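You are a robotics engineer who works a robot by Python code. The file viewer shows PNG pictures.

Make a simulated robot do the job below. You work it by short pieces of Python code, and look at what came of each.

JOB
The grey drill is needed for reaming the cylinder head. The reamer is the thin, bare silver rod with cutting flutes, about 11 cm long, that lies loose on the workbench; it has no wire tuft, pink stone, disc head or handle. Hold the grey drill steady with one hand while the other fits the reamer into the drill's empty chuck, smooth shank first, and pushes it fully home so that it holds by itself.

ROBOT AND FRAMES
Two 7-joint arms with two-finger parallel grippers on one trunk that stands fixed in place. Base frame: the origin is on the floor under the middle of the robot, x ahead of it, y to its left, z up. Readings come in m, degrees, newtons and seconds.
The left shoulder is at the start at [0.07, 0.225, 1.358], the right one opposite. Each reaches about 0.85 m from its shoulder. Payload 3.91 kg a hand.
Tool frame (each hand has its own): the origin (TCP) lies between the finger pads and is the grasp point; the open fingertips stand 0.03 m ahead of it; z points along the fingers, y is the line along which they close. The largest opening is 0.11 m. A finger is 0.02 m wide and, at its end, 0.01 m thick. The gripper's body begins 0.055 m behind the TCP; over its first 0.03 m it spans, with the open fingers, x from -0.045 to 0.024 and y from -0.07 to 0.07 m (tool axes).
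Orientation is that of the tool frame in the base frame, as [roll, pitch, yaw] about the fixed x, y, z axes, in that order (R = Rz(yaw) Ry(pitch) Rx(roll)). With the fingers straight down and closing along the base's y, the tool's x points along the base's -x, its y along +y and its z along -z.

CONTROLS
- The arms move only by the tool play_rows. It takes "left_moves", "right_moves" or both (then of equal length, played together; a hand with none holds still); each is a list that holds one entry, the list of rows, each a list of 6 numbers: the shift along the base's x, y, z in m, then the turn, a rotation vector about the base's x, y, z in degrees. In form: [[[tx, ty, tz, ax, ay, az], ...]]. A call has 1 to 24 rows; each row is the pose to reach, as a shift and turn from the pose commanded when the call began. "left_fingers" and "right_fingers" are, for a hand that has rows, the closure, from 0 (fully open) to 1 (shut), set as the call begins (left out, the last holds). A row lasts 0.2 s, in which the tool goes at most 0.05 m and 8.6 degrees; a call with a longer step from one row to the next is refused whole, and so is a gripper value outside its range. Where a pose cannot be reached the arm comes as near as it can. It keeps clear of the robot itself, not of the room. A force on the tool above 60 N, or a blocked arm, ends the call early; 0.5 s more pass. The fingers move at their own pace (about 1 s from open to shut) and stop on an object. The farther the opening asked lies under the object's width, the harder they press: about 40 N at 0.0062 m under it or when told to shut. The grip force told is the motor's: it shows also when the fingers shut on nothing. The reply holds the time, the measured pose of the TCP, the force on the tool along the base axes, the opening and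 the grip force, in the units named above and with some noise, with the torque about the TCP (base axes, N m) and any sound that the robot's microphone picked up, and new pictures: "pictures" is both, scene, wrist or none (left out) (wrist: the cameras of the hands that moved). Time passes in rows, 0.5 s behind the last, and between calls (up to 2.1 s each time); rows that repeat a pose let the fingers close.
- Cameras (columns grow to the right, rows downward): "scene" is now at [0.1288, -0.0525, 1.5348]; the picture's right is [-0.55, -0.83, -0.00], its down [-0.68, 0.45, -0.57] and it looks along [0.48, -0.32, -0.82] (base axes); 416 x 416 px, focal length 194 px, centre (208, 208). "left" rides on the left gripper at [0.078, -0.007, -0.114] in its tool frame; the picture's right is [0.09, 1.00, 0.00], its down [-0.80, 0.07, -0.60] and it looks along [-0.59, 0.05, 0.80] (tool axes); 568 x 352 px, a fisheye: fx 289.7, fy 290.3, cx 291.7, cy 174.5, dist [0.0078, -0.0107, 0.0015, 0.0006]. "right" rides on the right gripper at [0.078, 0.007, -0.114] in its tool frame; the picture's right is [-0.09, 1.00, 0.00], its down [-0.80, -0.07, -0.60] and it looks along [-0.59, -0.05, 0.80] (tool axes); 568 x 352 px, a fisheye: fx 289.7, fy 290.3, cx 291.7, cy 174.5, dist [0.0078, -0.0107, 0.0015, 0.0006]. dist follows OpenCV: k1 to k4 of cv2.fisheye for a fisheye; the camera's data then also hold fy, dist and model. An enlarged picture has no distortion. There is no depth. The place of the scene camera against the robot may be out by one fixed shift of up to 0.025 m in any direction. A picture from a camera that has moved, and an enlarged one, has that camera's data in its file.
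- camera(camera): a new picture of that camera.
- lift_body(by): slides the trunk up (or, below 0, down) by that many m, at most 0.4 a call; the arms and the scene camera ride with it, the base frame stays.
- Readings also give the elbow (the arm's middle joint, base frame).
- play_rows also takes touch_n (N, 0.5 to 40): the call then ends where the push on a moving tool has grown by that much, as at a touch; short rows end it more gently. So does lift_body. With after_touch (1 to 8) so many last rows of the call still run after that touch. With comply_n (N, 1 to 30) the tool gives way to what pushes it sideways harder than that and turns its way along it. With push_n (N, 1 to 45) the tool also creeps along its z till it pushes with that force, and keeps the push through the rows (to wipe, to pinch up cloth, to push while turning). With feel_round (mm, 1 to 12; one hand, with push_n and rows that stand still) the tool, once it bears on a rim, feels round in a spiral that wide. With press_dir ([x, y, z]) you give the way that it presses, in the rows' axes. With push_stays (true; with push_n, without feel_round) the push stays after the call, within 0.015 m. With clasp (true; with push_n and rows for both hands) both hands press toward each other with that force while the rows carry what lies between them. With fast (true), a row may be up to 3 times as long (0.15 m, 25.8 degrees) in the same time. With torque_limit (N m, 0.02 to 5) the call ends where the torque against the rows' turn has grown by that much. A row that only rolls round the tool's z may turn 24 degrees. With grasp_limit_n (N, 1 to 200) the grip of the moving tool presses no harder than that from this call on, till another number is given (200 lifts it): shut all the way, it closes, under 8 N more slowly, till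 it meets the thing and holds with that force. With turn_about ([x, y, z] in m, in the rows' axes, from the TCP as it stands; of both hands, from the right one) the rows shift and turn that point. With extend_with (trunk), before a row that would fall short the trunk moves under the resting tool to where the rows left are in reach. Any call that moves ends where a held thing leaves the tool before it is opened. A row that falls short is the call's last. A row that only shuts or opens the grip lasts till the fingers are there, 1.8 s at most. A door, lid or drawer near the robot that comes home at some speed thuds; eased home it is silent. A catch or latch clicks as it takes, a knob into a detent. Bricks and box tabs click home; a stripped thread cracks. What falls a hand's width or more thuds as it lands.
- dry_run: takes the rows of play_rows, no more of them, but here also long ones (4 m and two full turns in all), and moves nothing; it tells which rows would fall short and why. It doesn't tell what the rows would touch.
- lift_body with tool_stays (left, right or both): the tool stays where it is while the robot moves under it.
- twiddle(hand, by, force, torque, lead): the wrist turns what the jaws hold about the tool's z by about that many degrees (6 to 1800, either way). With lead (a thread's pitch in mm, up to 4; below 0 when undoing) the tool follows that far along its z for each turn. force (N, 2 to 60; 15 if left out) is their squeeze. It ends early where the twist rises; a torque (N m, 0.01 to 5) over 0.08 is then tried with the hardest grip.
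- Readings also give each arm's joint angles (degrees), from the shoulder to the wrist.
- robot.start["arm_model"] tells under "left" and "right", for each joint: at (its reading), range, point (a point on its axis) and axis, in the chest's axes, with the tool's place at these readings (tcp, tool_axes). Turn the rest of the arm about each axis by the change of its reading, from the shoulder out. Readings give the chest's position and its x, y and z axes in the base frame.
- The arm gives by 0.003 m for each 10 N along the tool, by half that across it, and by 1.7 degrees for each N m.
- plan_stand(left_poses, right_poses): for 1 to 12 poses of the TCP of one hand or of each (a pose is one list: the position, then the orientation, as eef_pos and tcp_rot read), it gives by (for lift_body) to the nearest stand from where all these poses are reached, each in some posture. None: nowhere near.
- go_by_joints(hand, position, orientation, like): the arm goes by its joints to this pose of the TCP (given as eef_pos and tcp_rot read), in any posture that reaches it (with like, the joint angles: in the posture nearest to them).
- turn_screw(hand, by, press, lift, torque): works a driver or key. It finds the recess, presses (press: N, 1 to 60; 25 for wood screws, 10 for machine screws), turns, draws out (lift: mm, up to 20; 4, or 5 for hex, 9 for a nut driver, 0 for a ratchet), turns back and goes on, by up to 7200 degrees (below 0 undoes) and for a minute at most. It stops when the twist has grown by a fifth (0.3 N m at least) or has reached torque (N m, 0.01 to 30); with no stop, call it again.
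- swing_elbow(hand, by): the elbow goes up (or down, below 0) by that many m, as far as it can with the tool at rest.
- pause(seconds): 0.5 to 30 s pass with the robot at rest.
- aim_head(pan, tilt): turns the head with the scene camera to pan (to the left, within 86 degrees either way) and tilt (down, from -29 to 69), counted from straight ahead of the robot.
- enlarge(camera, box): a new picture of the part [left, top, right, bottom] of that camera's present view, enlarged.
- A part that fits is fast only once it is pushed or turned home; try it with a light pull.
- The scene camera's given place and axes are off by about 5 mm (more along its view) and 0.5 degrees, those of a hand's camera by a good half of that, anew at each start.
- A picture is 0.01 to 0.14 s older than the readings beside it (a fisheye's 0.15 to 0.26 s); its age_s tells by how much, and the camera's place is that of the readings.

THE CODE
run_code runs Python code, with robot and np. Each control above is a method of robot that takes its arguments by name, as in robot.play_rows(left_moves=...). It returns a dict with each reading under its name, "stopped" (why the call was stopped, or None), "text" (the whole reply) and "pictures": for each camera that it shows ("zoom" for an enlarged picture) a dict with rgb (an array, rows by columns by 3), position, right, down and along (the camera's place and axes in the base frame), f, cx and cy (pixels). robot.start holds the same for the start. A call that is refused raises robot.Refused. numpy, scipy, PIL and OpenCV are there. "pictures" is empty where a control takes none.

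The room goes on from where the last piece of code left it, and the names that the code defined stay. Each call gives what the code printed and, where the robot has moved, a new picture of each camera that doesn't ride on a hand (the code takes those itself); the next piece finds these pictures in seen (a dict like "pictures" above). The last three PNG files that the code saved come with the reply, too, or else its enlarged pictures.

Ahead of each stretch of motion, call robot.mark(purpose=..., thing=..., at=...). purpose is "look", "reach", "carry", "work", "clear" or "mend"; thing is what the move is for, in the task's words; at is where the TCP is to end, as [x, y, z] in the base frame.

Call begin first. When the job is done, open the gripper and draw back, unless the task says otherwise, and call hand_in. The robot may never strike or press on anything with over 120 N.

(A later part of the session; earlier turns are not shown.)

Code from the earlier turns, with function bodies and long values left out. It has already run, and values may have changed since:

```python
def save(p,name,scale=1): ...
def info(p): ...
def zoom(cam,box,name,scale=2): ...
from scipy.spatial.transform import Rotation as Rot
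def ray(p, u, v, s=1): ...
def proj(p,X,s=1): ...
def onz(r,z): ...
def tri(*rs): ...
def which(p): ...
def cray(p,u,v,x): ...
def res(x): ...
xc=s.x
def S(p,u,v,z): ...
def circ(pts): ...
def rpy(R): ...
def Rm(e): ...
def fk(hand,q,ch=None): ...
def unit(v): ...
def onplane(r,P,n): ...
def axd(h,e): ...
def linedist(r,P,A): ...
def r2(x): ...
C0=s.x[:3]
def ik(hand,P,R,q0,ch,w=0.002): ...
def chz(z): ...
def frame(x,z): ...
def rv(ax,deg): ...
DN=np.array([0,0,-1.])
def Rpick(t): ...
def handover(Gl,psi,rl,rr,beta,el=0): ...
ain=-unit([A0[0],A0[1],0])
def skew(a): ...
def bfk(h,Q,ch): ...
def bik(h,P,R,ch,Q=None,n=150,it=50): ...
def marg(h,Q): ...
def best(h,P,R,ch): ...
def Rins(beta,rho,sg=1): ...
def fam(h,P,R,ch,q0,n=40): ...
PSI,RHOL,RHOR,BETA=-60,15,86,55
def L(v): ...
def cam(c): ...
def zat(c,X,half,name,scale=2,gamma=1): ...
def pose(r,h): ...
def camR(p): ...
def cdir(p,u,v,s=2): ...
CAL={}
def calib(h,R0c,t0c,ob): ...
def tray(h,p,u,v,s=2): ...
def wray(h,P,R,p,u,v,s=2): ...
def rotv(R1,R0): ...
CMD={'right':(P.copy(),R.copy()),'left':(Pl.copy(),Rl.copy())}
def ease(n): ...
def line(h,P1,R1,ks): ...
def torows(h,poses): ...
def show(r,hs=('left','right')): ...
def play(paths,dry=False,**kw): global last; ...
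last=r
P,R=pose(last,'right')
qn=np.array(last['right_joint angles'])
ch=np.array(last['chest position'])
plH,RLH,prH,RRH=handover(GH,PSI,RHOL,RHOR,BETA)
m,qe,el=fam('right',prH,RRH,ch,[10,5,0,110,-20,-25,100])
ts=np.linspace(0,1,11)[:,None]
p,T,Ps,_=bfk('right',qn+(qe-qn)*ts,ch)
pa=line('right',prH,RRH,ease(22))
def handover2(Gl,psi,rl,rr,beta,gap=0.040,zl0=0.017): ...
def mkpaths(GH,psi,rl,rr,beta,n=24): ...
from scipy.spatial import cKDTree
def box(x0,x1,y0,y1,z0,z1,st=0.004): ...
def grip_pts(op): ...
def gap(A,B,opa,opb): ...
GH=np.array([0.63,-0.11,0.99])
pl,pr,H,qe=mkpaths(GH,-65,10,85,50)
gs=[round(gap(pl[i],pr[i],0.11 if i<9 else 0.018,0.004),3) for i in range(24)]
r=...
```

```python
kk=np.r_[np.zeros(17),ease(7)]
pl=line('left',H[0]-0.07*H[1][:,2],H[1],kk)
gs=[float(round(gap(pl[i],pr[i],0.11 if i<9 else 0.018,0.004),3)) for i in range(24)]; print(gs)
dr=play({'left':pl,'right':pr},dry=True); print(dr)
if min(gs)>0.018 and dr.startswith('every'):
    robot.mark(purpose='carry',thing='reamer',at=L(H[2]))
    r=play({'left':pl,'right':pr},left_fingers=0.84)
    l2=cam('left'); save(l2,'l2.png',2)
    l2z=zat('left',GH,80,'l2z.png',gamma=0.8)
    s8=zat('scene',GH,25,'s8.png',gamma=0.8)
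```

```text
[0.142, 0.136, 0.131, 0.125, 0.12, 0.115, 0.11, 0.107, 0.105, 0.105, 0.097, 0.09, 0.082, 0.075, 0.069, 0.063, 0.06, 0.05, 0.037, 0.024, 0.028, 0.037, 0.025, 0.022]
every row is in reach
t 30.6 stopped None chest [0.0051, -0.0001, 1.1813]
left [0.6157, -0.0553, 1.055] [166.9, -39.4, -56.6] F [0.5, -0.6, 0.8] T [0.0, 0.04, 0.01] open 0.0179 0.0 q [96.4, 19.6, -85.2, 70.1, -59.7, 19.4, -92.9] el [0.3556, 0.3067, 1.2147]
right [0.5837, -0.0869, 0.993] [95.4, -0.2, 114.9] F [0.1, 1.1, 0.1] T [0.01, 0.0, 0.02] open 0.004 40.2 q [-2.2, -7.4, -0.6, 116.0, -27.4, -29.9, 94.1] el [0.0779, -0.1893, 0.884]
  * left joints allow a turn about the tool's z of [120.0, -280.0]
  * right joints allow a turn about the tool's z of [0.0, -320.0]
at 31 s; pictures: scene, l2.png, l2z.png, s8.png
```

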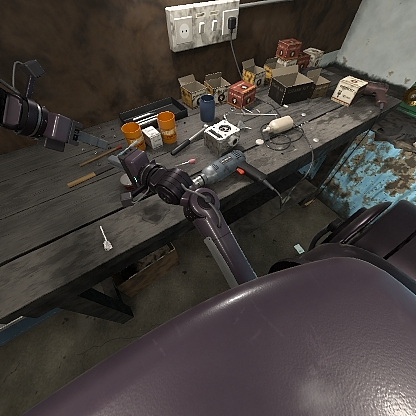

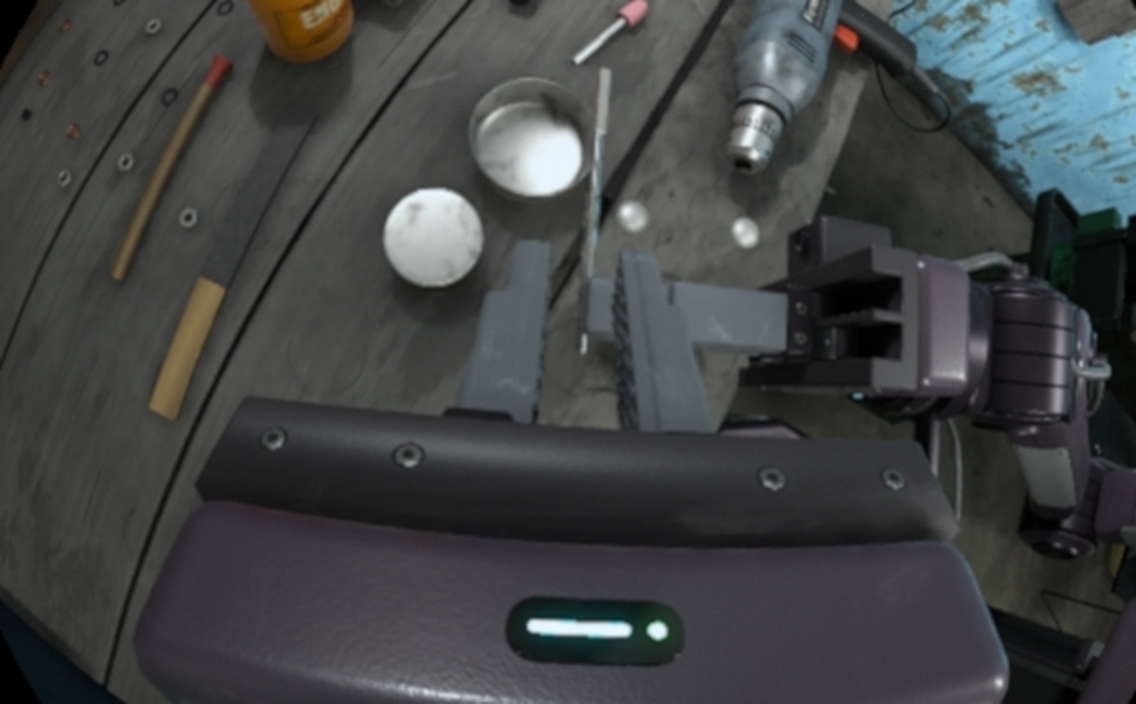

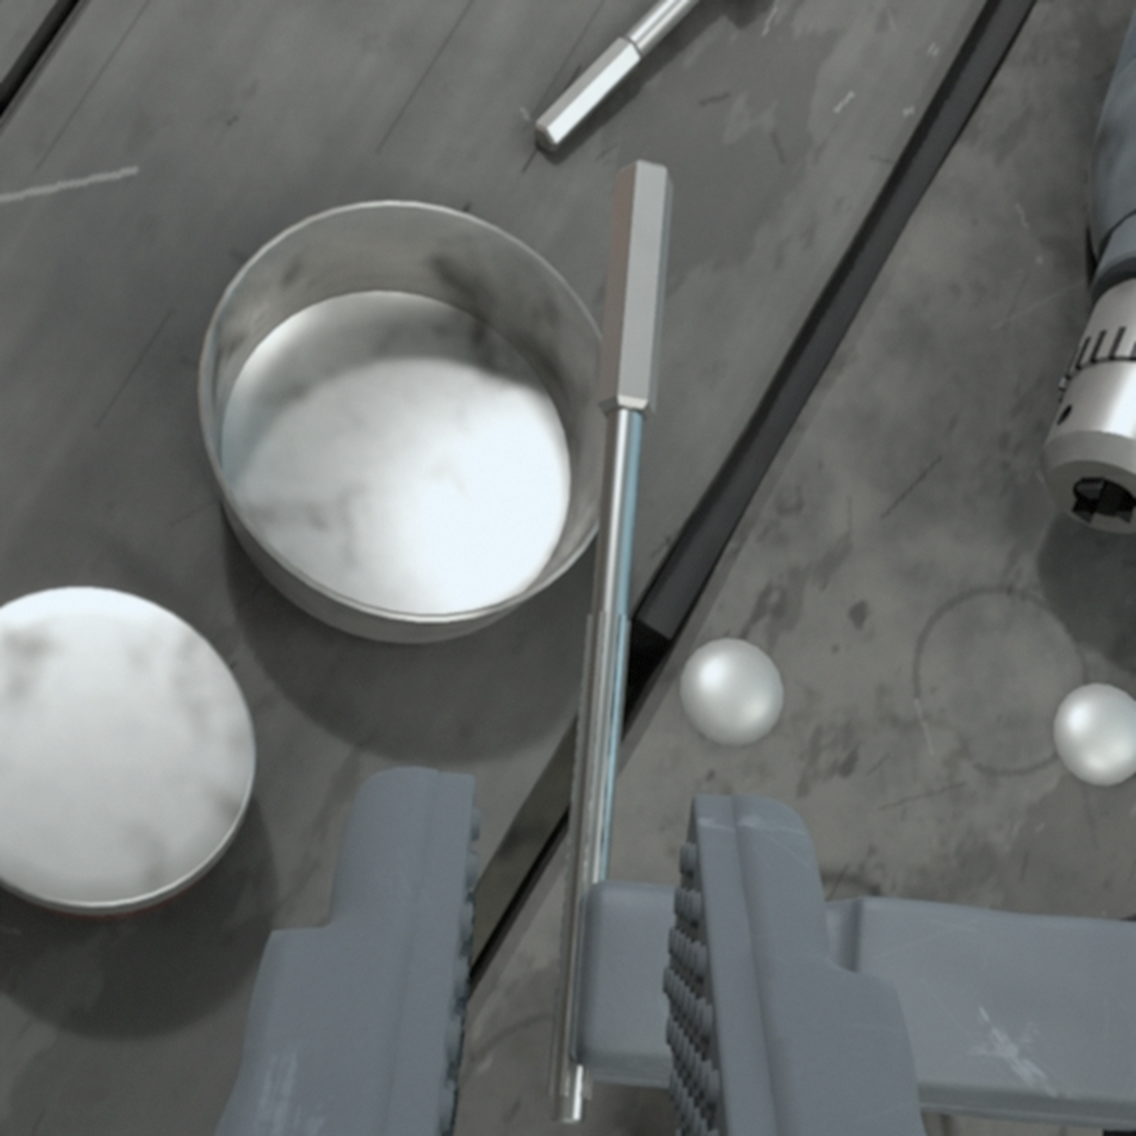

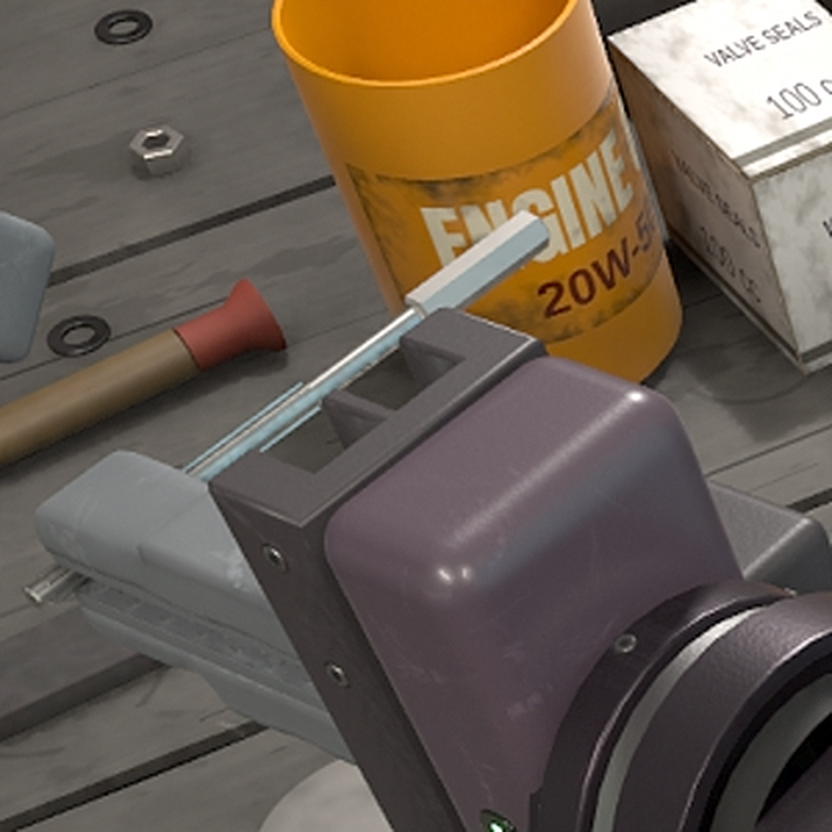

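```python
Pl,Rl=pose(last,'left'); P,R=pose(last,'right')
pts=[onplane(wray('left',Pl,Rl,l2z,u,v),P,R[:,1]) for u,v in ((645,176),(626,412),(567,1117),(600,882))]
for X in pts: print(X,'L',Rl.T@(X-Pl),'R',R.T@(X-P))
print('len',np.linalg.norm(pts[0]-pts[2]),np.linalg.norm(pts[0]-pts[1]),'dir L',Rl.T@unit(pts[0]-pts[2]))
print('scene tri',tri(wray('left',Pl,Rl,l2z,645,176),cray(s8,537,228,xc)),tri(wray('left',Pl,Rl,l2z,567,1117),cray(s8,31,596,xc)))
aw=unit(pts[0]-pts[2]); Gw=pts[2]+0.058*aw
print('grasp in L',Rl.T@(Gw-Pl))
```

```text
[ 0.6492 -0.1637  0.9901] L [0.043  0.0038 0.1234] R [-0.0973  0.      0.0272]
[ 0.6372 -0.1375  0.9902] L [0.021  0.0036 0.1047] R [-0.0684 -0.      0.0274]
[ 0.603  -0.0618  0.9904] L [-0.0422  0.0027  0.0509] R [ 0.0146 -0.      0.0282]
[ 0.6129 -0.0874  0.9905] L [-0.0215  0.0046  0.0687] R [-0.0127  0.      0.0264]
len 0.11185058267286259 0.028836877028988985 dir L [0.7615 0.0099 0.6481]
scene tri (array([ 0.6474, -0.1484,  1.0063]), [4.0, 4.0]) (array([ 0.6046, -0.051 ,  1.0036]), [8.8, 8.8])
grasp in L [0.002  0.0033 0.0885]
at 31 s; pictures: none, as the robot has not moved
```

```python
def sray(p,u,v,s=2): o,d=ray(p,u,v,s); return o+xc[:3],Rot.from_rotvec(xc[3:6]).apply(d)
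A1,e_1=tri(wray('left',Pl,Rl,l2z,645,176),sray(s8,537,228)); B1,e_2=tri(wray('left',Pl,Rl,l2z,567,1117),sray(s8,31,596))
print(Rl.T@(A1-Pl),e_1,Rl.T@(B1-Pl),e_2,np.linalg.norm(A1-B1),Rl.T@unit(A1-B1))
o=Pl+Rl@CAL['left'][1]; k=0.115/np.linalg.norm(pts[0]-pts[2]); A2=o+(pts[0]-o)*k; B2=o+(pts[2]-o)*k
print(Rl.T@(A2-Pl),Rl.T@(B2-Pl),'grasp',Rl.T@(B2+0.058*aw-Pl))
print('cam offs',Rl.T@(np.array(l2z['position'])-Pl), R.T@(np.array(cam('right')['position'])-P))
```

```text
[0.0422 0.0036 0.1228] [0.9, 0.9] [-0.0434  0.0021  0.0497] [1.8, 1.8] 0.1126172286441533 [0.7606 0.0136 0.6491]
[0.0419 0.0041 0.1301] [-0.0456  0.003   0.0555] grasp [-0.0015  0.0036  0.0931]
cam offs [ 0.0782 -0.0074 -0.1137] [ 0.0775  0.0059 -0.114 ]
at 31 s; pictures: none, as the robot has not moved
```

```python
P0,R0=CMD['left']
aL=unit([0.761,0.010,0.648]); a0=unit([0.761,0,0.648]); dRt=Rot.from_rotvec(np.cross(a0,aL)).as_matrix()
R1=R0@dRt; P1=P0+R0@np.array([0.0,0.0035,0.091])-0.017*R1[:,2]
pth=line('left',P1,R1,[.15,.4,.62,.8,.92,1]); print(play({'left':pth},dry=True))
robot.mark(purpose='reach',thing='reamer',at=L(P1))
Pl_a,Rl_a=Pl,Rl
r=play({'left':pth}); print(P1)
Pl,Rl=pose(last,'left'); P,R=pose(last,'right')
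l3z=zat('left',Pl+Rl@[0.012,0,0.027],100,'l3z.png',gamma=0.8)
r7z=zat('right',P+R@[-0.02,0,0.029],70,'r7z.png',gamma=0.8)
s9=zat('scene',GH,25,'s9.png',gamma=0.8)
```

```text
every row is in reach
t 32.3 stopped None chest [0.0052, -0.0004, 1.1813]
left [0.625, -0.1049, 1.0002] [167.0, -39.5, -57.0] F [-0.4, -0.3, 0.1] T [0.03, 0.01, 0.03] open 0.0179 0.0 q [91.8, 11.1, -88.3, 62.2, -54.1, 17.1, -94.5] el [0.3643, 0.2626, 1.1893]
right [0.5838, -0.0871, 0.993] [95.4, -0.2, 114.9] F [0.1, -0.7, -1.1] T [-0.01, 0.0, -0.01] open 0.004 39.7 q [-2.2, -7.5, -0.6, 116.1, -27.4, -30.0, 94.1] el [0.0796, -0.1853, 0.8828]
  * left joints allow a turn about the tool's z of [130.0, -300.0]
[ 0.625  -0.1031  1.0004]
at 32 s; pictures: scene, l3z.png, r7z.png, s9.png
```

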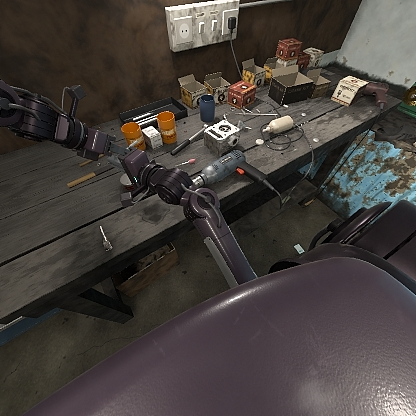

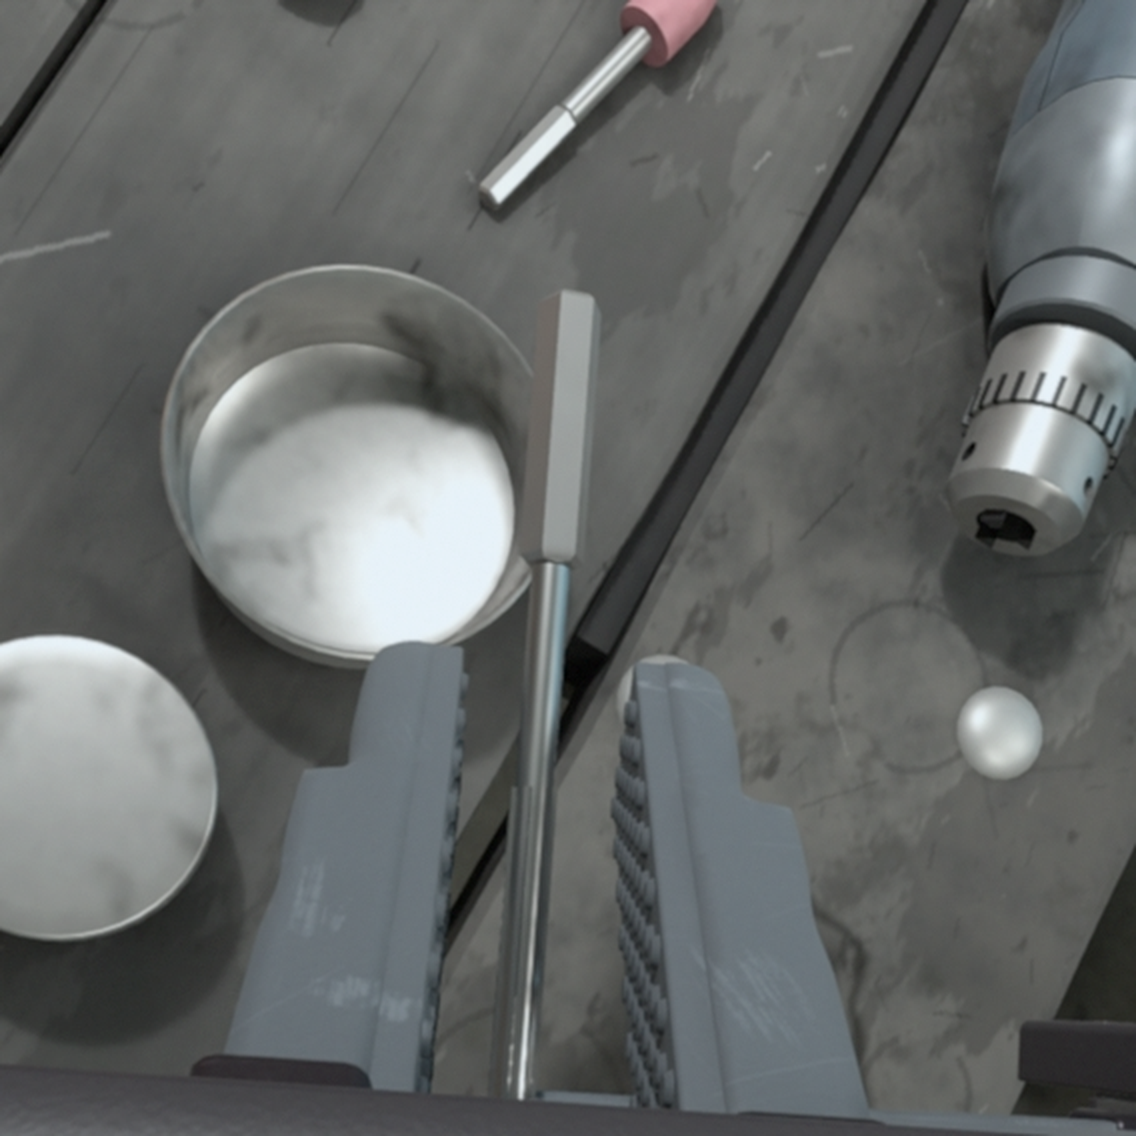

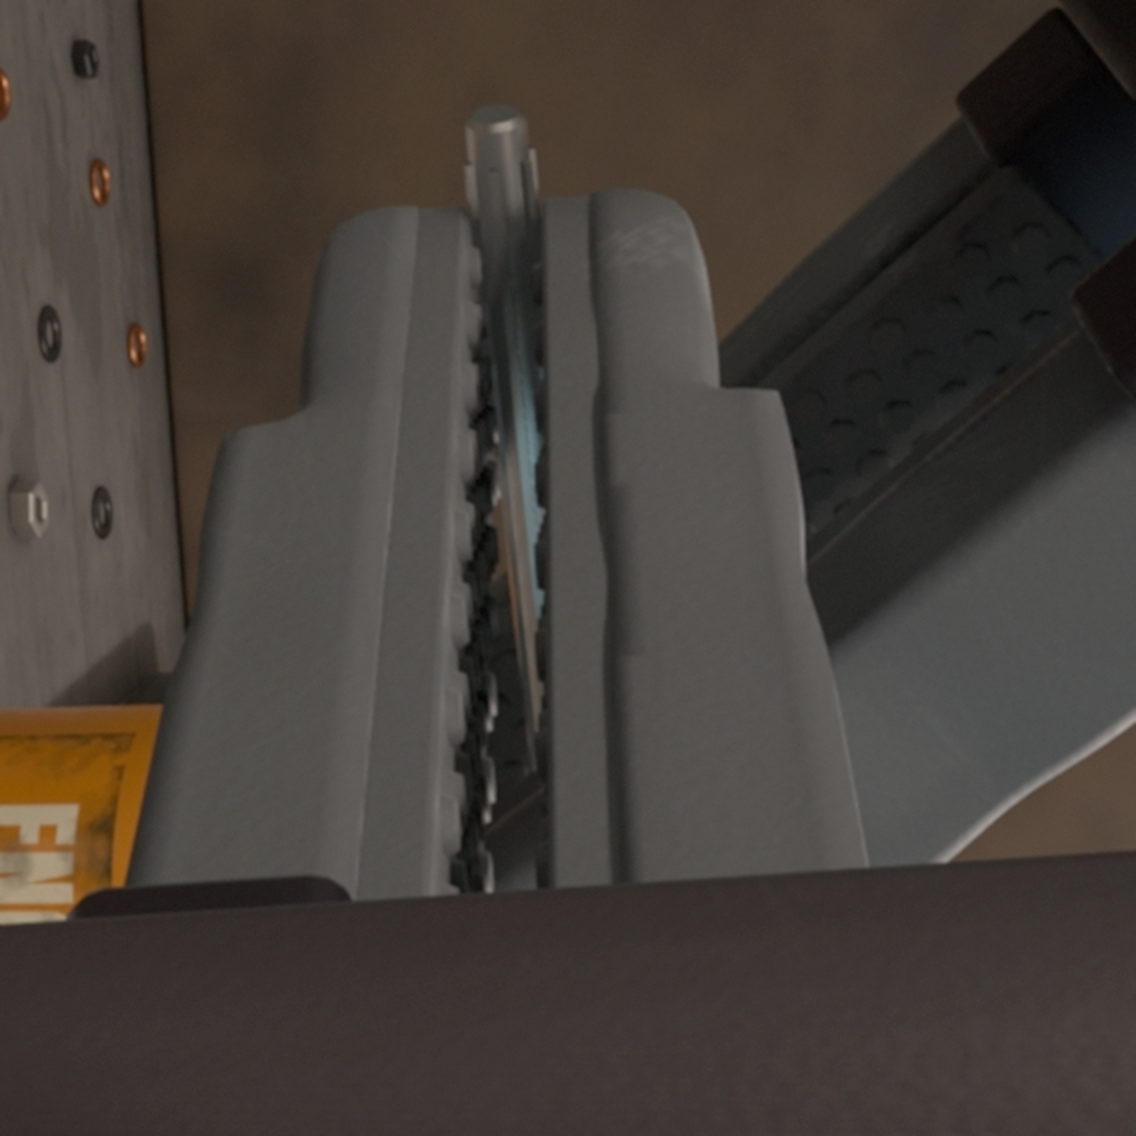

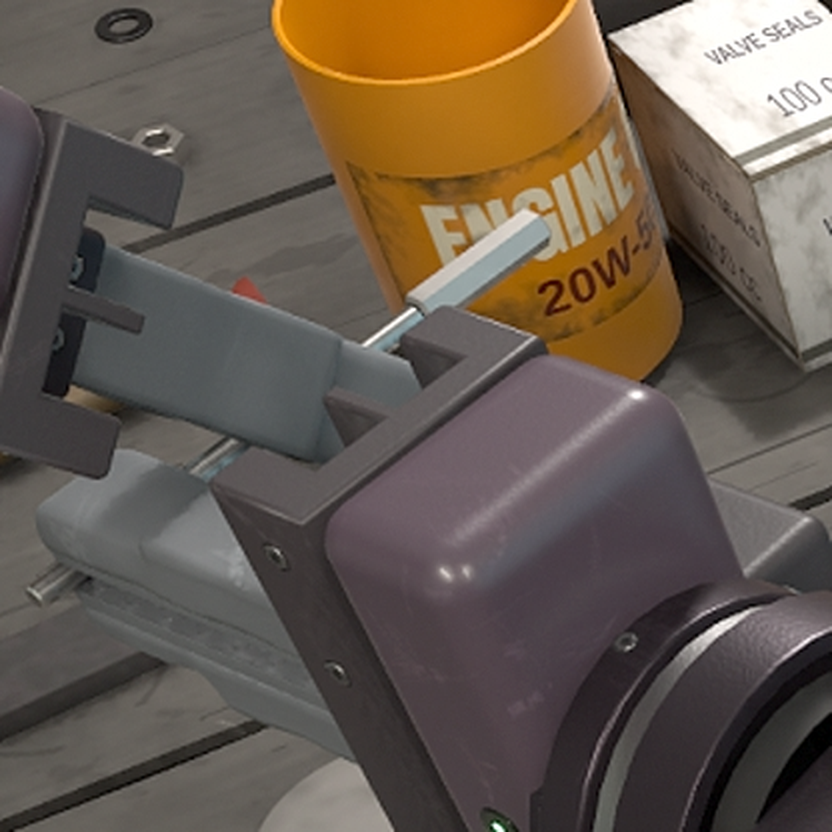

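```python
for nm,(u1,v1),(u2,v2) in (('end',(645,176),(572,309)),('shoulder',(626,412),(553,563)),('flute',(609,617),(532,788))):
    X,e=tri(wray('left',Pl_a,Rl_a,l2z,u1,v1),wray('left',Pl,Rl,l3z,u2,v2)); X2,e2=tri(ray(l2z,u1,v1,2),ray(l3z,u2,v2,2))
    dist=np.linalg.norm(X2-np.array(l3z['position'])); o,d=tray('left',l3z,u2,v2)
    print(nm,Rl.T@(X-Pl),e,o+d*dist,e2)
n_=np.array([-0.648,0,0.761])
for u,v in ((572,309),(553,563),(532,788),(513,1090)):
    print(onplane(tray('left',l3z,u,v),np.array([0,0,0.018]),n_))
```

```text
end [ 0.0446 -0.0006  0.0348] [0.9, 0.9] [ 0.0451 -0.0013  0.0348] [1.0, 1.0]
shoulder [ 0.0205 -0.0001  0.0291] [0.8, 0.8] [ 0.0221 -0.001   0.026 ] [1.1, 1.1]
flute [ 0.001  -0.0003  0.0151] [1.0, 1.0] [ 0.0033 -0.0014  0.0119] [1.3, 1.3]
[ 0.0408 -0.0006  0.0528]
[ 0.0188 -0.0006  0.034 ]
[-0.0003 -0.0011  0.0177]
[-0.0252 -0.0008 -0.0035]
at 32 s; pictures: none, as the robot has not moved
```

```python
P0,R0=CMD['left']; P1=P0+R0@np.array([0,-0.0005,0.001])
r=play({'left':[(P1,R0)]*3},left_fingers=1.0)
Pl,Rl=pose(last,'left'); P,R=pose(last,'right')
l4z=zat('left',Pl+Rl@[0.012,0,0.027],100,'l4z.png',gamma=0.8)
qn=np.array(last['right_joint angles']); ch=np.array(last['chest position'])
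def sm(t): t=np.clip(t,0,1); return 3*t**2-2*t**3
def bez(Ps,t):
    Ps=[np.array(p,float) for p in Ps]
    while len(Ps)>1: Ps=[(1-t)*Ps[i]+t*Ps[i+1] for i in range(len(Ps)-1)]
    return Ps[0]
def rpath(th,n=20,t0=0.15):
    RD=frame(-ain,rv(ain,th)@DN); PD=C0+ain*0.145+[0,0,0.002]-0.014*RD[:,2]; PDh=PD-0.085*RD[:,2]
    P0,R0=CMD['right']; out=[]
    for t in ease(n):
        pos=bez([P0,P0-0.09*R0[:,2]+[0,-0.01,0],PDh+[-0.01,0.03,0.07],PDh],t)
        k=sm((t-t0)/(1-t0)); out.append((pos,Rot.from_rotvec(np.radians(rotv(RD,R0))*k).as_matrix()@R0))
    return out,PD,RD
for th in (8,12,16):
    pr,PD,RD=rpath(th); m,qe,el=fam('right',pr[-1][0],RD,ch,[45,10,10,75,0,-105,65])
    print(th,PD,m,qe,play({'right':pr+[(PD,RD)]},dry=True))
```

```text
t 32.9 stopped None chest [0.0052, -0.0005, 1.1813]
left [0.6264, -0.1043, 0.999] [166.9, -39.3, -57.0] F [-1.4, -0.4, -0.3] T [-0.01, 0.0, 0.07] open 0.0038 39.7 q [91.8, 10.8, -88.5, 61.6, -54.0, 17.3, -94.7] el [0.3712, 0.2582, 1.1917]
right [0.5839, -0.0872, 0.993] [95.4, -0.2, 114.9] F [0.5, -0.4, 0.3] T [-0.03, 0.03, -0.01] open 0.004 40.0 q [-2.1, -7.5, -0.6, 116.0, -27.4, -30.0, 94.1] el [0.0796, -0.1853, 0.8828]
  * left_mean force [0.11, -0.07, 0.11]
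  * right_mean force [0.36, -0.06, -0.45]
  * left joints allow a turn about the tool's z of [130.0, -300.0]
8 [ 0.5481 -0.4121  0.8449] -1 None right hand would fall short: row 11, 12, 13, 14, 15, 16, 17, 18, 19, 20, 21 (row 11: joint 5, 7 at its end (1 is at the shoulder); short by 0.007 m and 3.0 degrees; another posture of the arm reaches the last pose; with extend_with the robot looks for a place from which the rows are in reach)
12 [ 0.5472 -0.4122  0.8447] 0.443299695402132 [  27.2209    6.5373   25.7168   97.5539    0.1245 -114.5567   58.5725] right hand would fall short: row 12, 13, 14, 15, 16, 17, 18, 19, 20, 21 (row 12: joint 5, 7 at its end (1 is at the shoulder); short by 0.026 m and 9.0 degrees; another posture of the arm reaches the last pose; with extend_with the robot looks for a place from which the rows are in reach)
16 [ 0.5462 -0.4123  0.8445] 2.9990259139009083 [  25.2259    3.7345   28.6499  101.4224    0.0077 -112.001    56.3833] right hand would fall short: row 12, 13, 14, 15, 16, 17, 18, 19, 20, 21 (row 12: joint 5, 7 at its end (1 is at the shoulder); short by 0.017 m and 6.0 degrees; another posture of the arm reaches the last pose; with extend_with the robot looks for a place from which the rows are in reach)
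at 33 s; pictures: scene, l4z.png
```

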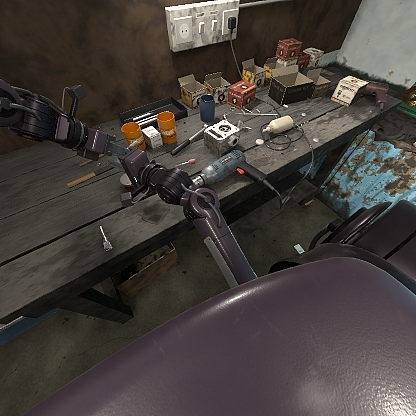

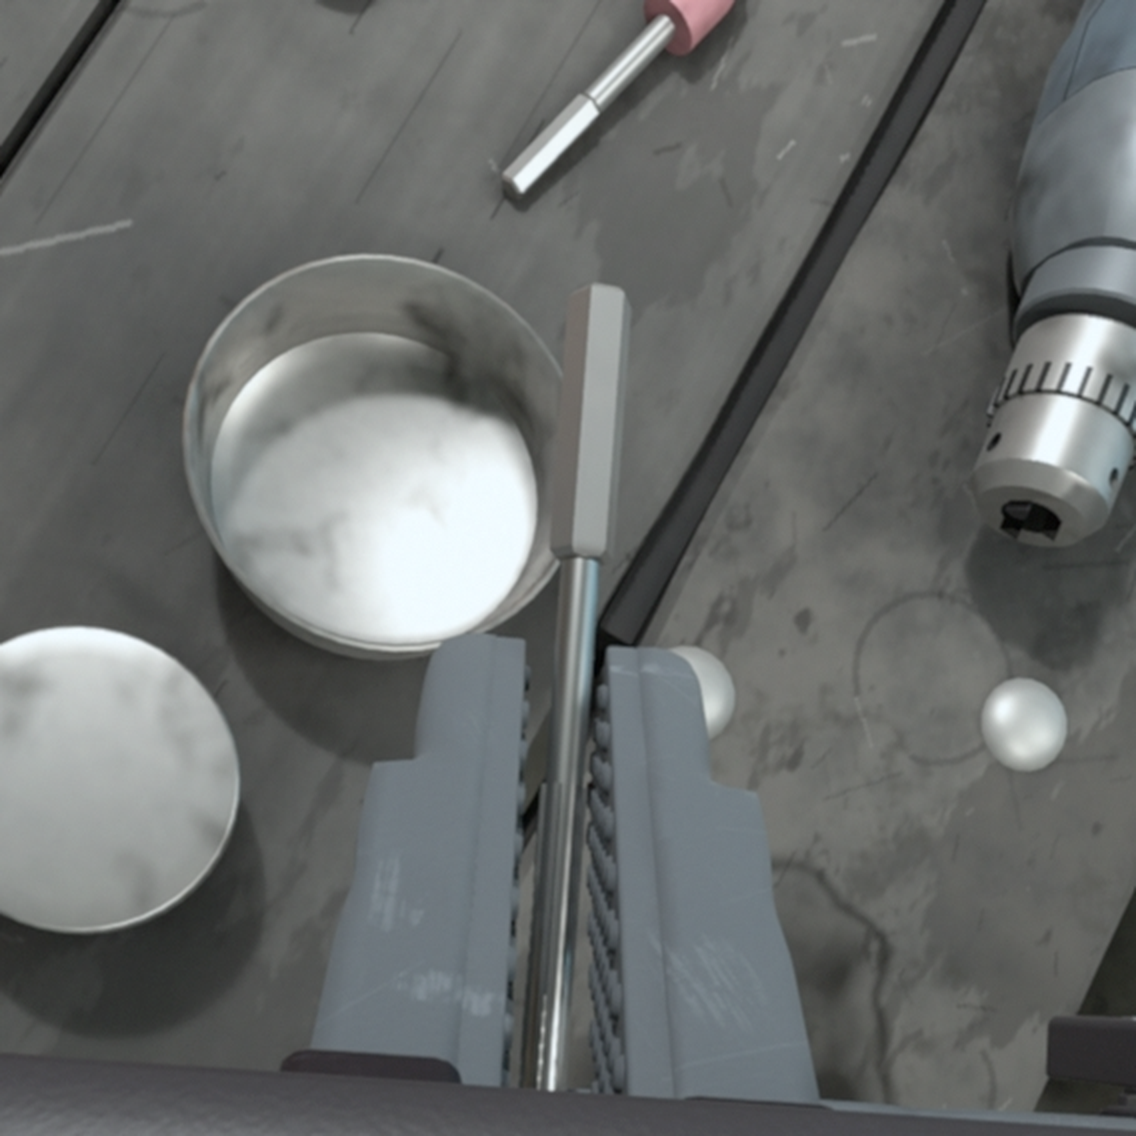

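```python
P0,R0=CMD['right']; Pb=P0-0.035*R0[:,2]
qb,e=ik('right',fk('right',qn,ch)[0]+(Pb-P0),R0,qn,ch); print(np.round(qb))
def rpath2(th,thh,j3,n=16,hh=0.065):
    RD=frame(-ain,rv(ain,th)@DN); PD=C0+ain*0.145+[0,0,0.002]-0.014*RD[:,2]
    RDh=frame(-ain,rv(ain,thh)@DN); PDh=PD-hh*RD[:,2]
    qe,e=ik('right',PDh,RDh,[27,8,j3,95,0,-110,60],ch)
    ks=ease(n); p,T,Ps,_=bfk('right',qb+(qe-qb)*np.r_[0,ks][:,None],ch)
    out=[]
    for i,k in enumerate(ks):
        pos=p[i+1]+(Pb-p[0])*(1-k); pos[2]=Pb[2]+(PDh[2]-Pb[2])*k**2
        out.append((pos,T[i+1]))
    return out,PD,RD,qe,e
for th,thh,j3 in ((8,16,15),(8,16,25),(10,18,25),(10,18,35),(12,20,25)):
    pr,PD,RD,qe,e=rpath2(th,thh,j3)
    print(th,thh,np.round(qe),round(e,1),play({'right':[(Pb,R0)]+pr+[(PD,RD)]},dry=True))
for p_,T_ in pr[::2]: print(p_,T_[:,2])
```

```text
[ -8.  -6.   1. 122. -31. -29.  97.]
8 16 [  25.    4.   27.   97.    2. -108.   56.] 0.0 every row is in reach
8 16 [  26.    4.   28.   97.    0. -108.   57.] 0.0 every row is in reach
10 18 [  25.    2.   29.   99.   -0. -107.   56.] 0.0 every row is in reach
10 18 [  25.    2.   30.   99.   -2. -107.   57.] 0.0 every row is in reach
12 20 [  24.    1.   31.  101.   -0. -106.   55.] 0.0 every row is in reach
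[ 0.5637 -0.1156  0.9954] [ 0.9146  0.3823 -0.1318]
[ 0.5824 -0.1591  0.9939] [ 0.9292  0.27   -0.2524]
[ 0.5968 -0.2159  0.9891] [ 0.9085  0.1287 -0.3975]
[ 0.6002 -0.2773  0.98  ] [ 0.836  -0.006  -0.5486]
[ 0.5914 -0.3324  0.9664] [ 0.7183 -0.0944 -0.6893]
[ 0.5743 -0.3735  0.9493] [ 0.5822 -0.1136 -0.8051]
[ 0.5552 -0.3985  0.931 ] [ 0.4593 -0.0718 -0.8854]
[ 0.5394 -0.4105  0.9146] [ 0.3702 -0.0024 -0.929 ]
at 33 s; pictures: scene
```

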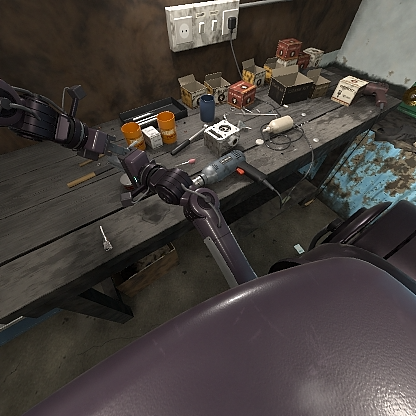

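```python
robot.mark(purpose='clear',thing='reamer',at=L(Pb))
P0,R0=CMD['right']
r=play({'right':[(P0,R0)]},right_fingers=0.875)
if last['right_opening']>0.010:
    r=play({'right':line('right',Pb,R0,[.3,.7,1])})
Pl,Rl=pose(last,'left')
l5z=zat('left',Pl+Rl@[0.03,0,0.043],55,'l5z.png',gamma=0.8)
r8z=zat('right',GH,90,'r8z.png',gamma=0.8)
s10=zat('scene',GH,25,'s10.png',gamma=0.8)
qb=np.array(last['right_joint angles'])
pr,PD,RD,qe,e=rpath2(8,16,20)
RI=Rins(50,0); GL=np.array([0,0,0.017]); EL=GL+0.056*a0
Ppre=C0-ain*0.03+[0,0,0.012]-RI@EL
pl=line('left',Ppre,RI,np.r_[np.zeros(6),ease(12)]); pr=pr+[pr[-1]]*2
def rodgap(A,B,op): return cKDTree(grip_pts(op)@B[1].T+B[0]).query((GL+np.linspace(-.06,.056,30)[:,None]*a0)@A[1].T+A[0])[0].min()
print([(float(round(gap(pl[i],pr[i],0.004,min(0.105,0.03+0.022*i)),3)),float(round(rodgap(pl[i],pr[i],0.014 if i<4 else 0.05),3))) for i in range(18)])
print(play({'left':pl,'right':pr},dry=True))
```

```text
t 34.5 stopped None chest [0.0052, -0.0004, 1.1813]
left [0.6265, -0.1041, 0.999] [167.0, -39.5, -57.0] F [0.4, 0.7, -0.1] T [0.0, -0.03, 0.03] open 0.0037 39.5 q [91.8, 10.8, -88.5, 61.6, -54.0, 17.4, -94.7] el [0.3712, 0.2582, 1.1917]
right [0.5834, -0.0864, 0.9934] [95.5, -0.2, 114.9] F [0.6, -0.5, 0.1] T [0.02, 0.0, -0.03] open 0.0139 0.1 q [-2.2, -7.5, -0.7, 116.2, -27.3, -30.1, 94.1] el [0.0796, -0.1853, 0.8828]
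  * left_mean force [-0.09, 0.24, -0.06]
  * right_mean force [0.22, -0.34, 0.12]
  * right joints allow a turn about the tool's z of [0.0, -320.0]
t 35.6 stopped None chest [0.0049, -0.0005, 1.1813]
left [0.626, -0.1042, 0.9989] [167.0, -39.4, -56.9] F [0.1, 0.8, 0.1] T [-0.01, -0.01, 0.0] open 0.0037 39.8 q [91.7, 10.8, -88.5, 61.6, -54.0, 17.3, -94.7] el [0.3684, 0.2634, 1.1925]
right [0.5501, -0.1009, 0.9961] [95.5, -0.2, 114.9] F [-0.4, 0.3, 1.2] T [0.02, 0.02, -0.01] open 0.0139 0.1 q [-8.0, -6.5, 1.1, 123.0, -30.4, -30.0, 96.9] el [0.0495, -0.1902, 0.8806]
  * right joints allow a turn about the tool's z of [10.0, -310.0]
[(0.013, 0.03), (0.009, 0.028), (0.018, 0.027), (0.043, 0.028), (0.052, 0.034), (0.056, 0.058), (0.058, 0.085), (0.065, 0.109), (0.078, 0.115), (0.095, 0.116), (0.105, 0.121), (0.1, 0.129), (0.1, 0.139), (0.102, 0.148), (0.104, 0.157), (0.106, 0.165), (0.103, 0.17), (0.1, 0.17)]
every row is in reach
at 36 s; pictures: scene, l5z.png, r8z.png, s10.png
```

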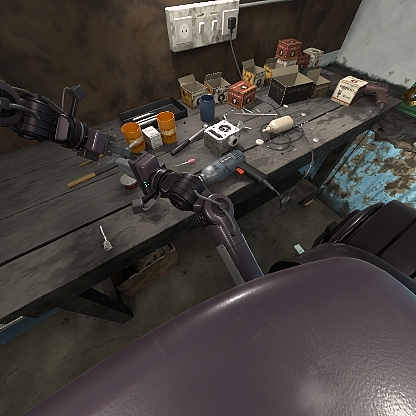

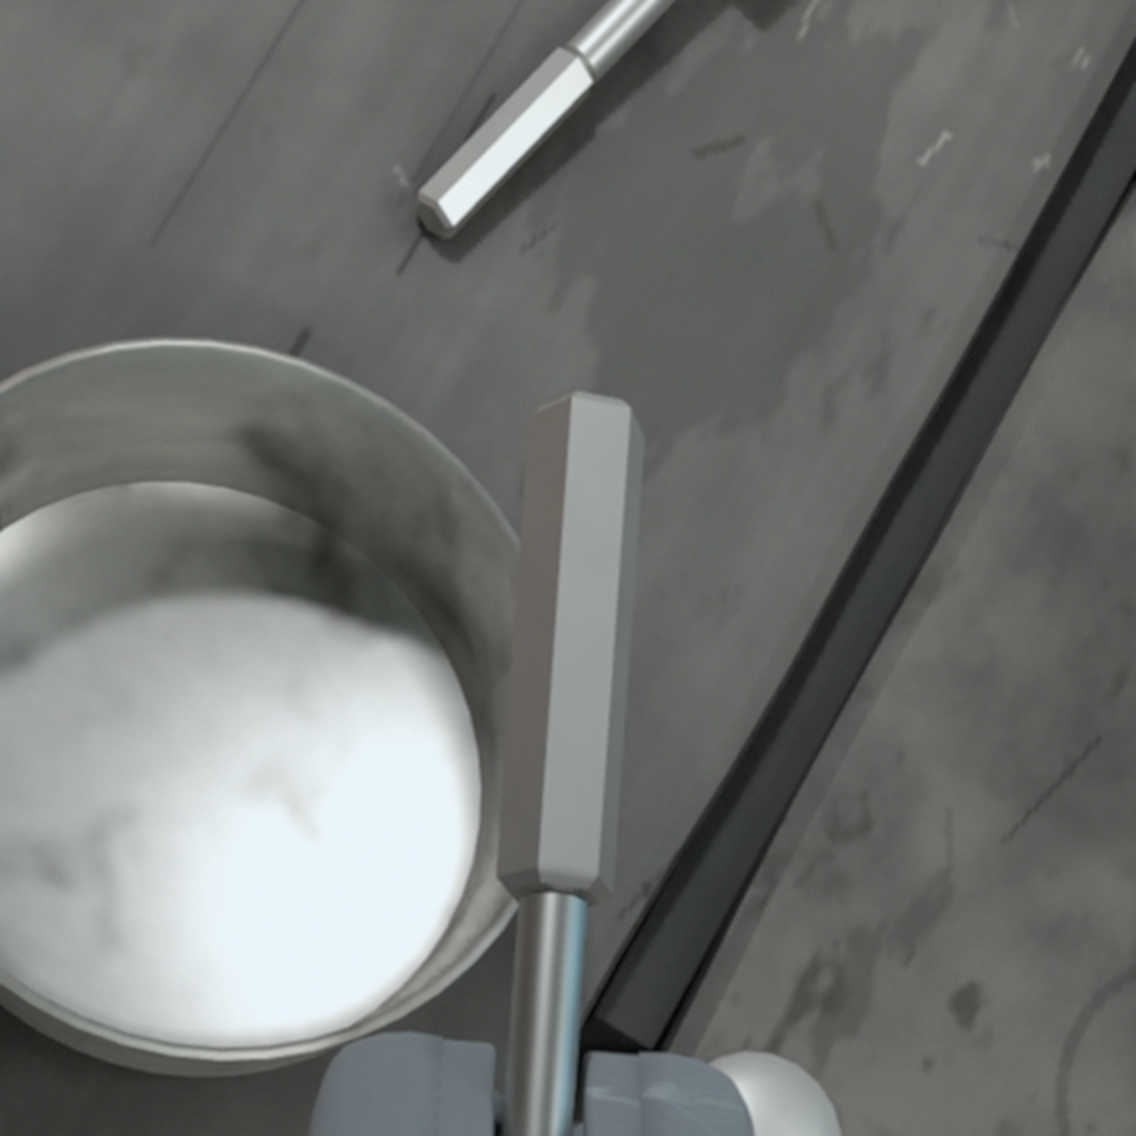

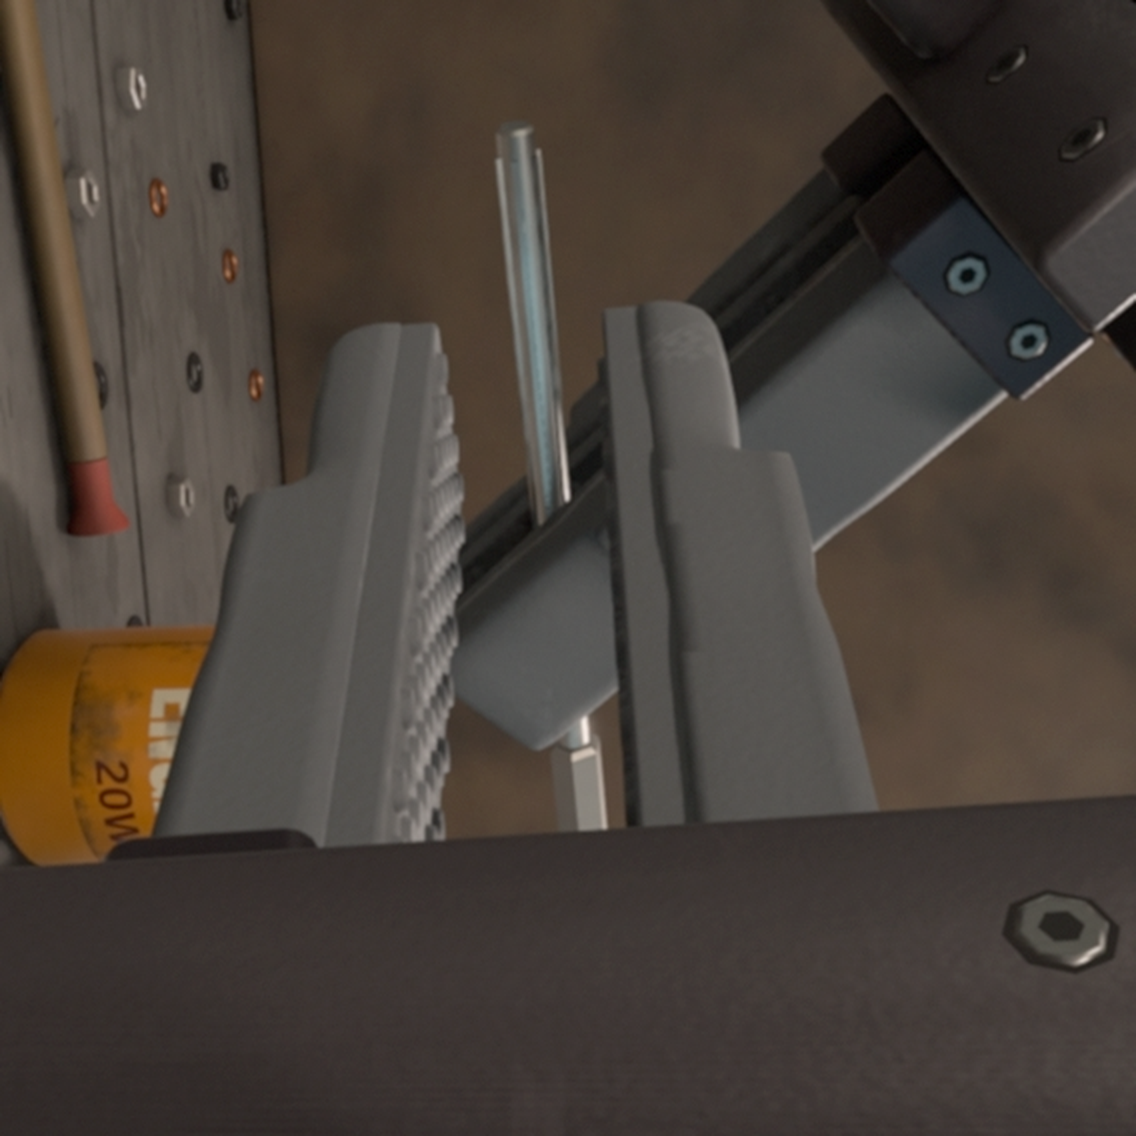

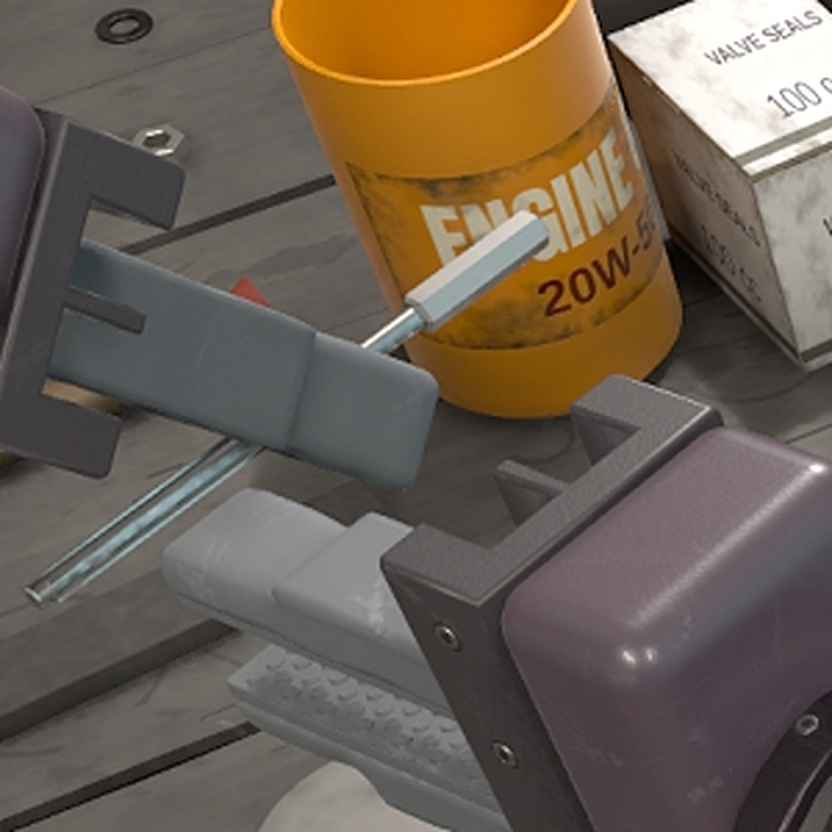

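```python
zR=CMD['right'][1][:,2]
off=[0.007,0.016,0.02,0.017,0.011,0.005]+[0]*12
pr=[(p_-zR*o_,T_) for (p_,T_),o_ in zip(pr,off)]
RI=Rins(50,2); Ppre=C0-ain*0.03+[0,0,0.012]-RI@EL
pl=line('left',Ppre,RI,np.r_[np.zeros(6),ease(12)])
gs=[float(round(gap(pl[i],pr[i],0.004,min(0.105,0.03+0.022*i)),3)) for i in range(18)]; print(gs)
dr=play({'left':pl+[(C0+ain*0.035-RI@EL,RI)],'right':pr+[(PD,RD)]},dry=True); print(dr)
if min(gs)>0.015 and dr.startswith('every'):
    robot.mark(purpose='reach',thing='grey drill',at=L(PD))
    r=play({'left':pl,'right':pr},right_fingers=0.1)
    r9=cam('right'); save(r9,'r9.png',2)
    l6=cam('left'); save(l6,'l6.png',2)
    s11=zat('scene',C0+ain*0.04,70,'s11.png',gamma=0.8)
```

```text
[0.02, 0.025, 0.031, 0.047, 0.063, 0.06, 0.059, 0.065, 0.079, 0.095, 0.106, 0.102, 0.102, 0.103, 0.105, 0.107, 0.103, 0.1]
every row is in reach
t 40.3 stopped None chest [0.0058, -0.0002, 1.1821]
left [0.5292, -0.1697, 0.8546] [177.5, -40.2, -83.1] F [-0.8, 0.6, -0.1] T [0.03, 0.03, 0.01] open 0.0037 40.4 q [79.6, 6.1, -98.4, 68.7, -40.6, 10.3, -110.0] el [0.3677, 0.2377, 1.1238]
right [0.5359, -0.4137, 0.9093] [164.3, 0.1, 94.8] F [-0.7, 0.6, -0.7] T [0.01, 0.01, -0.03] open 0.0989 0.0 q [32.6, -4.1, 42.8, 96.9, -38.5, -111.9, 81.0] el [0.2447, -0.214, 0.9367]
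  * left joints allow a turn about the tool's z of [100.0, -310.0]
  * right joints allow a turn about the tool's z of [150.0, -40.0]
at 40 s; pictures: scene, r9.png, l6.png, s11.png
```

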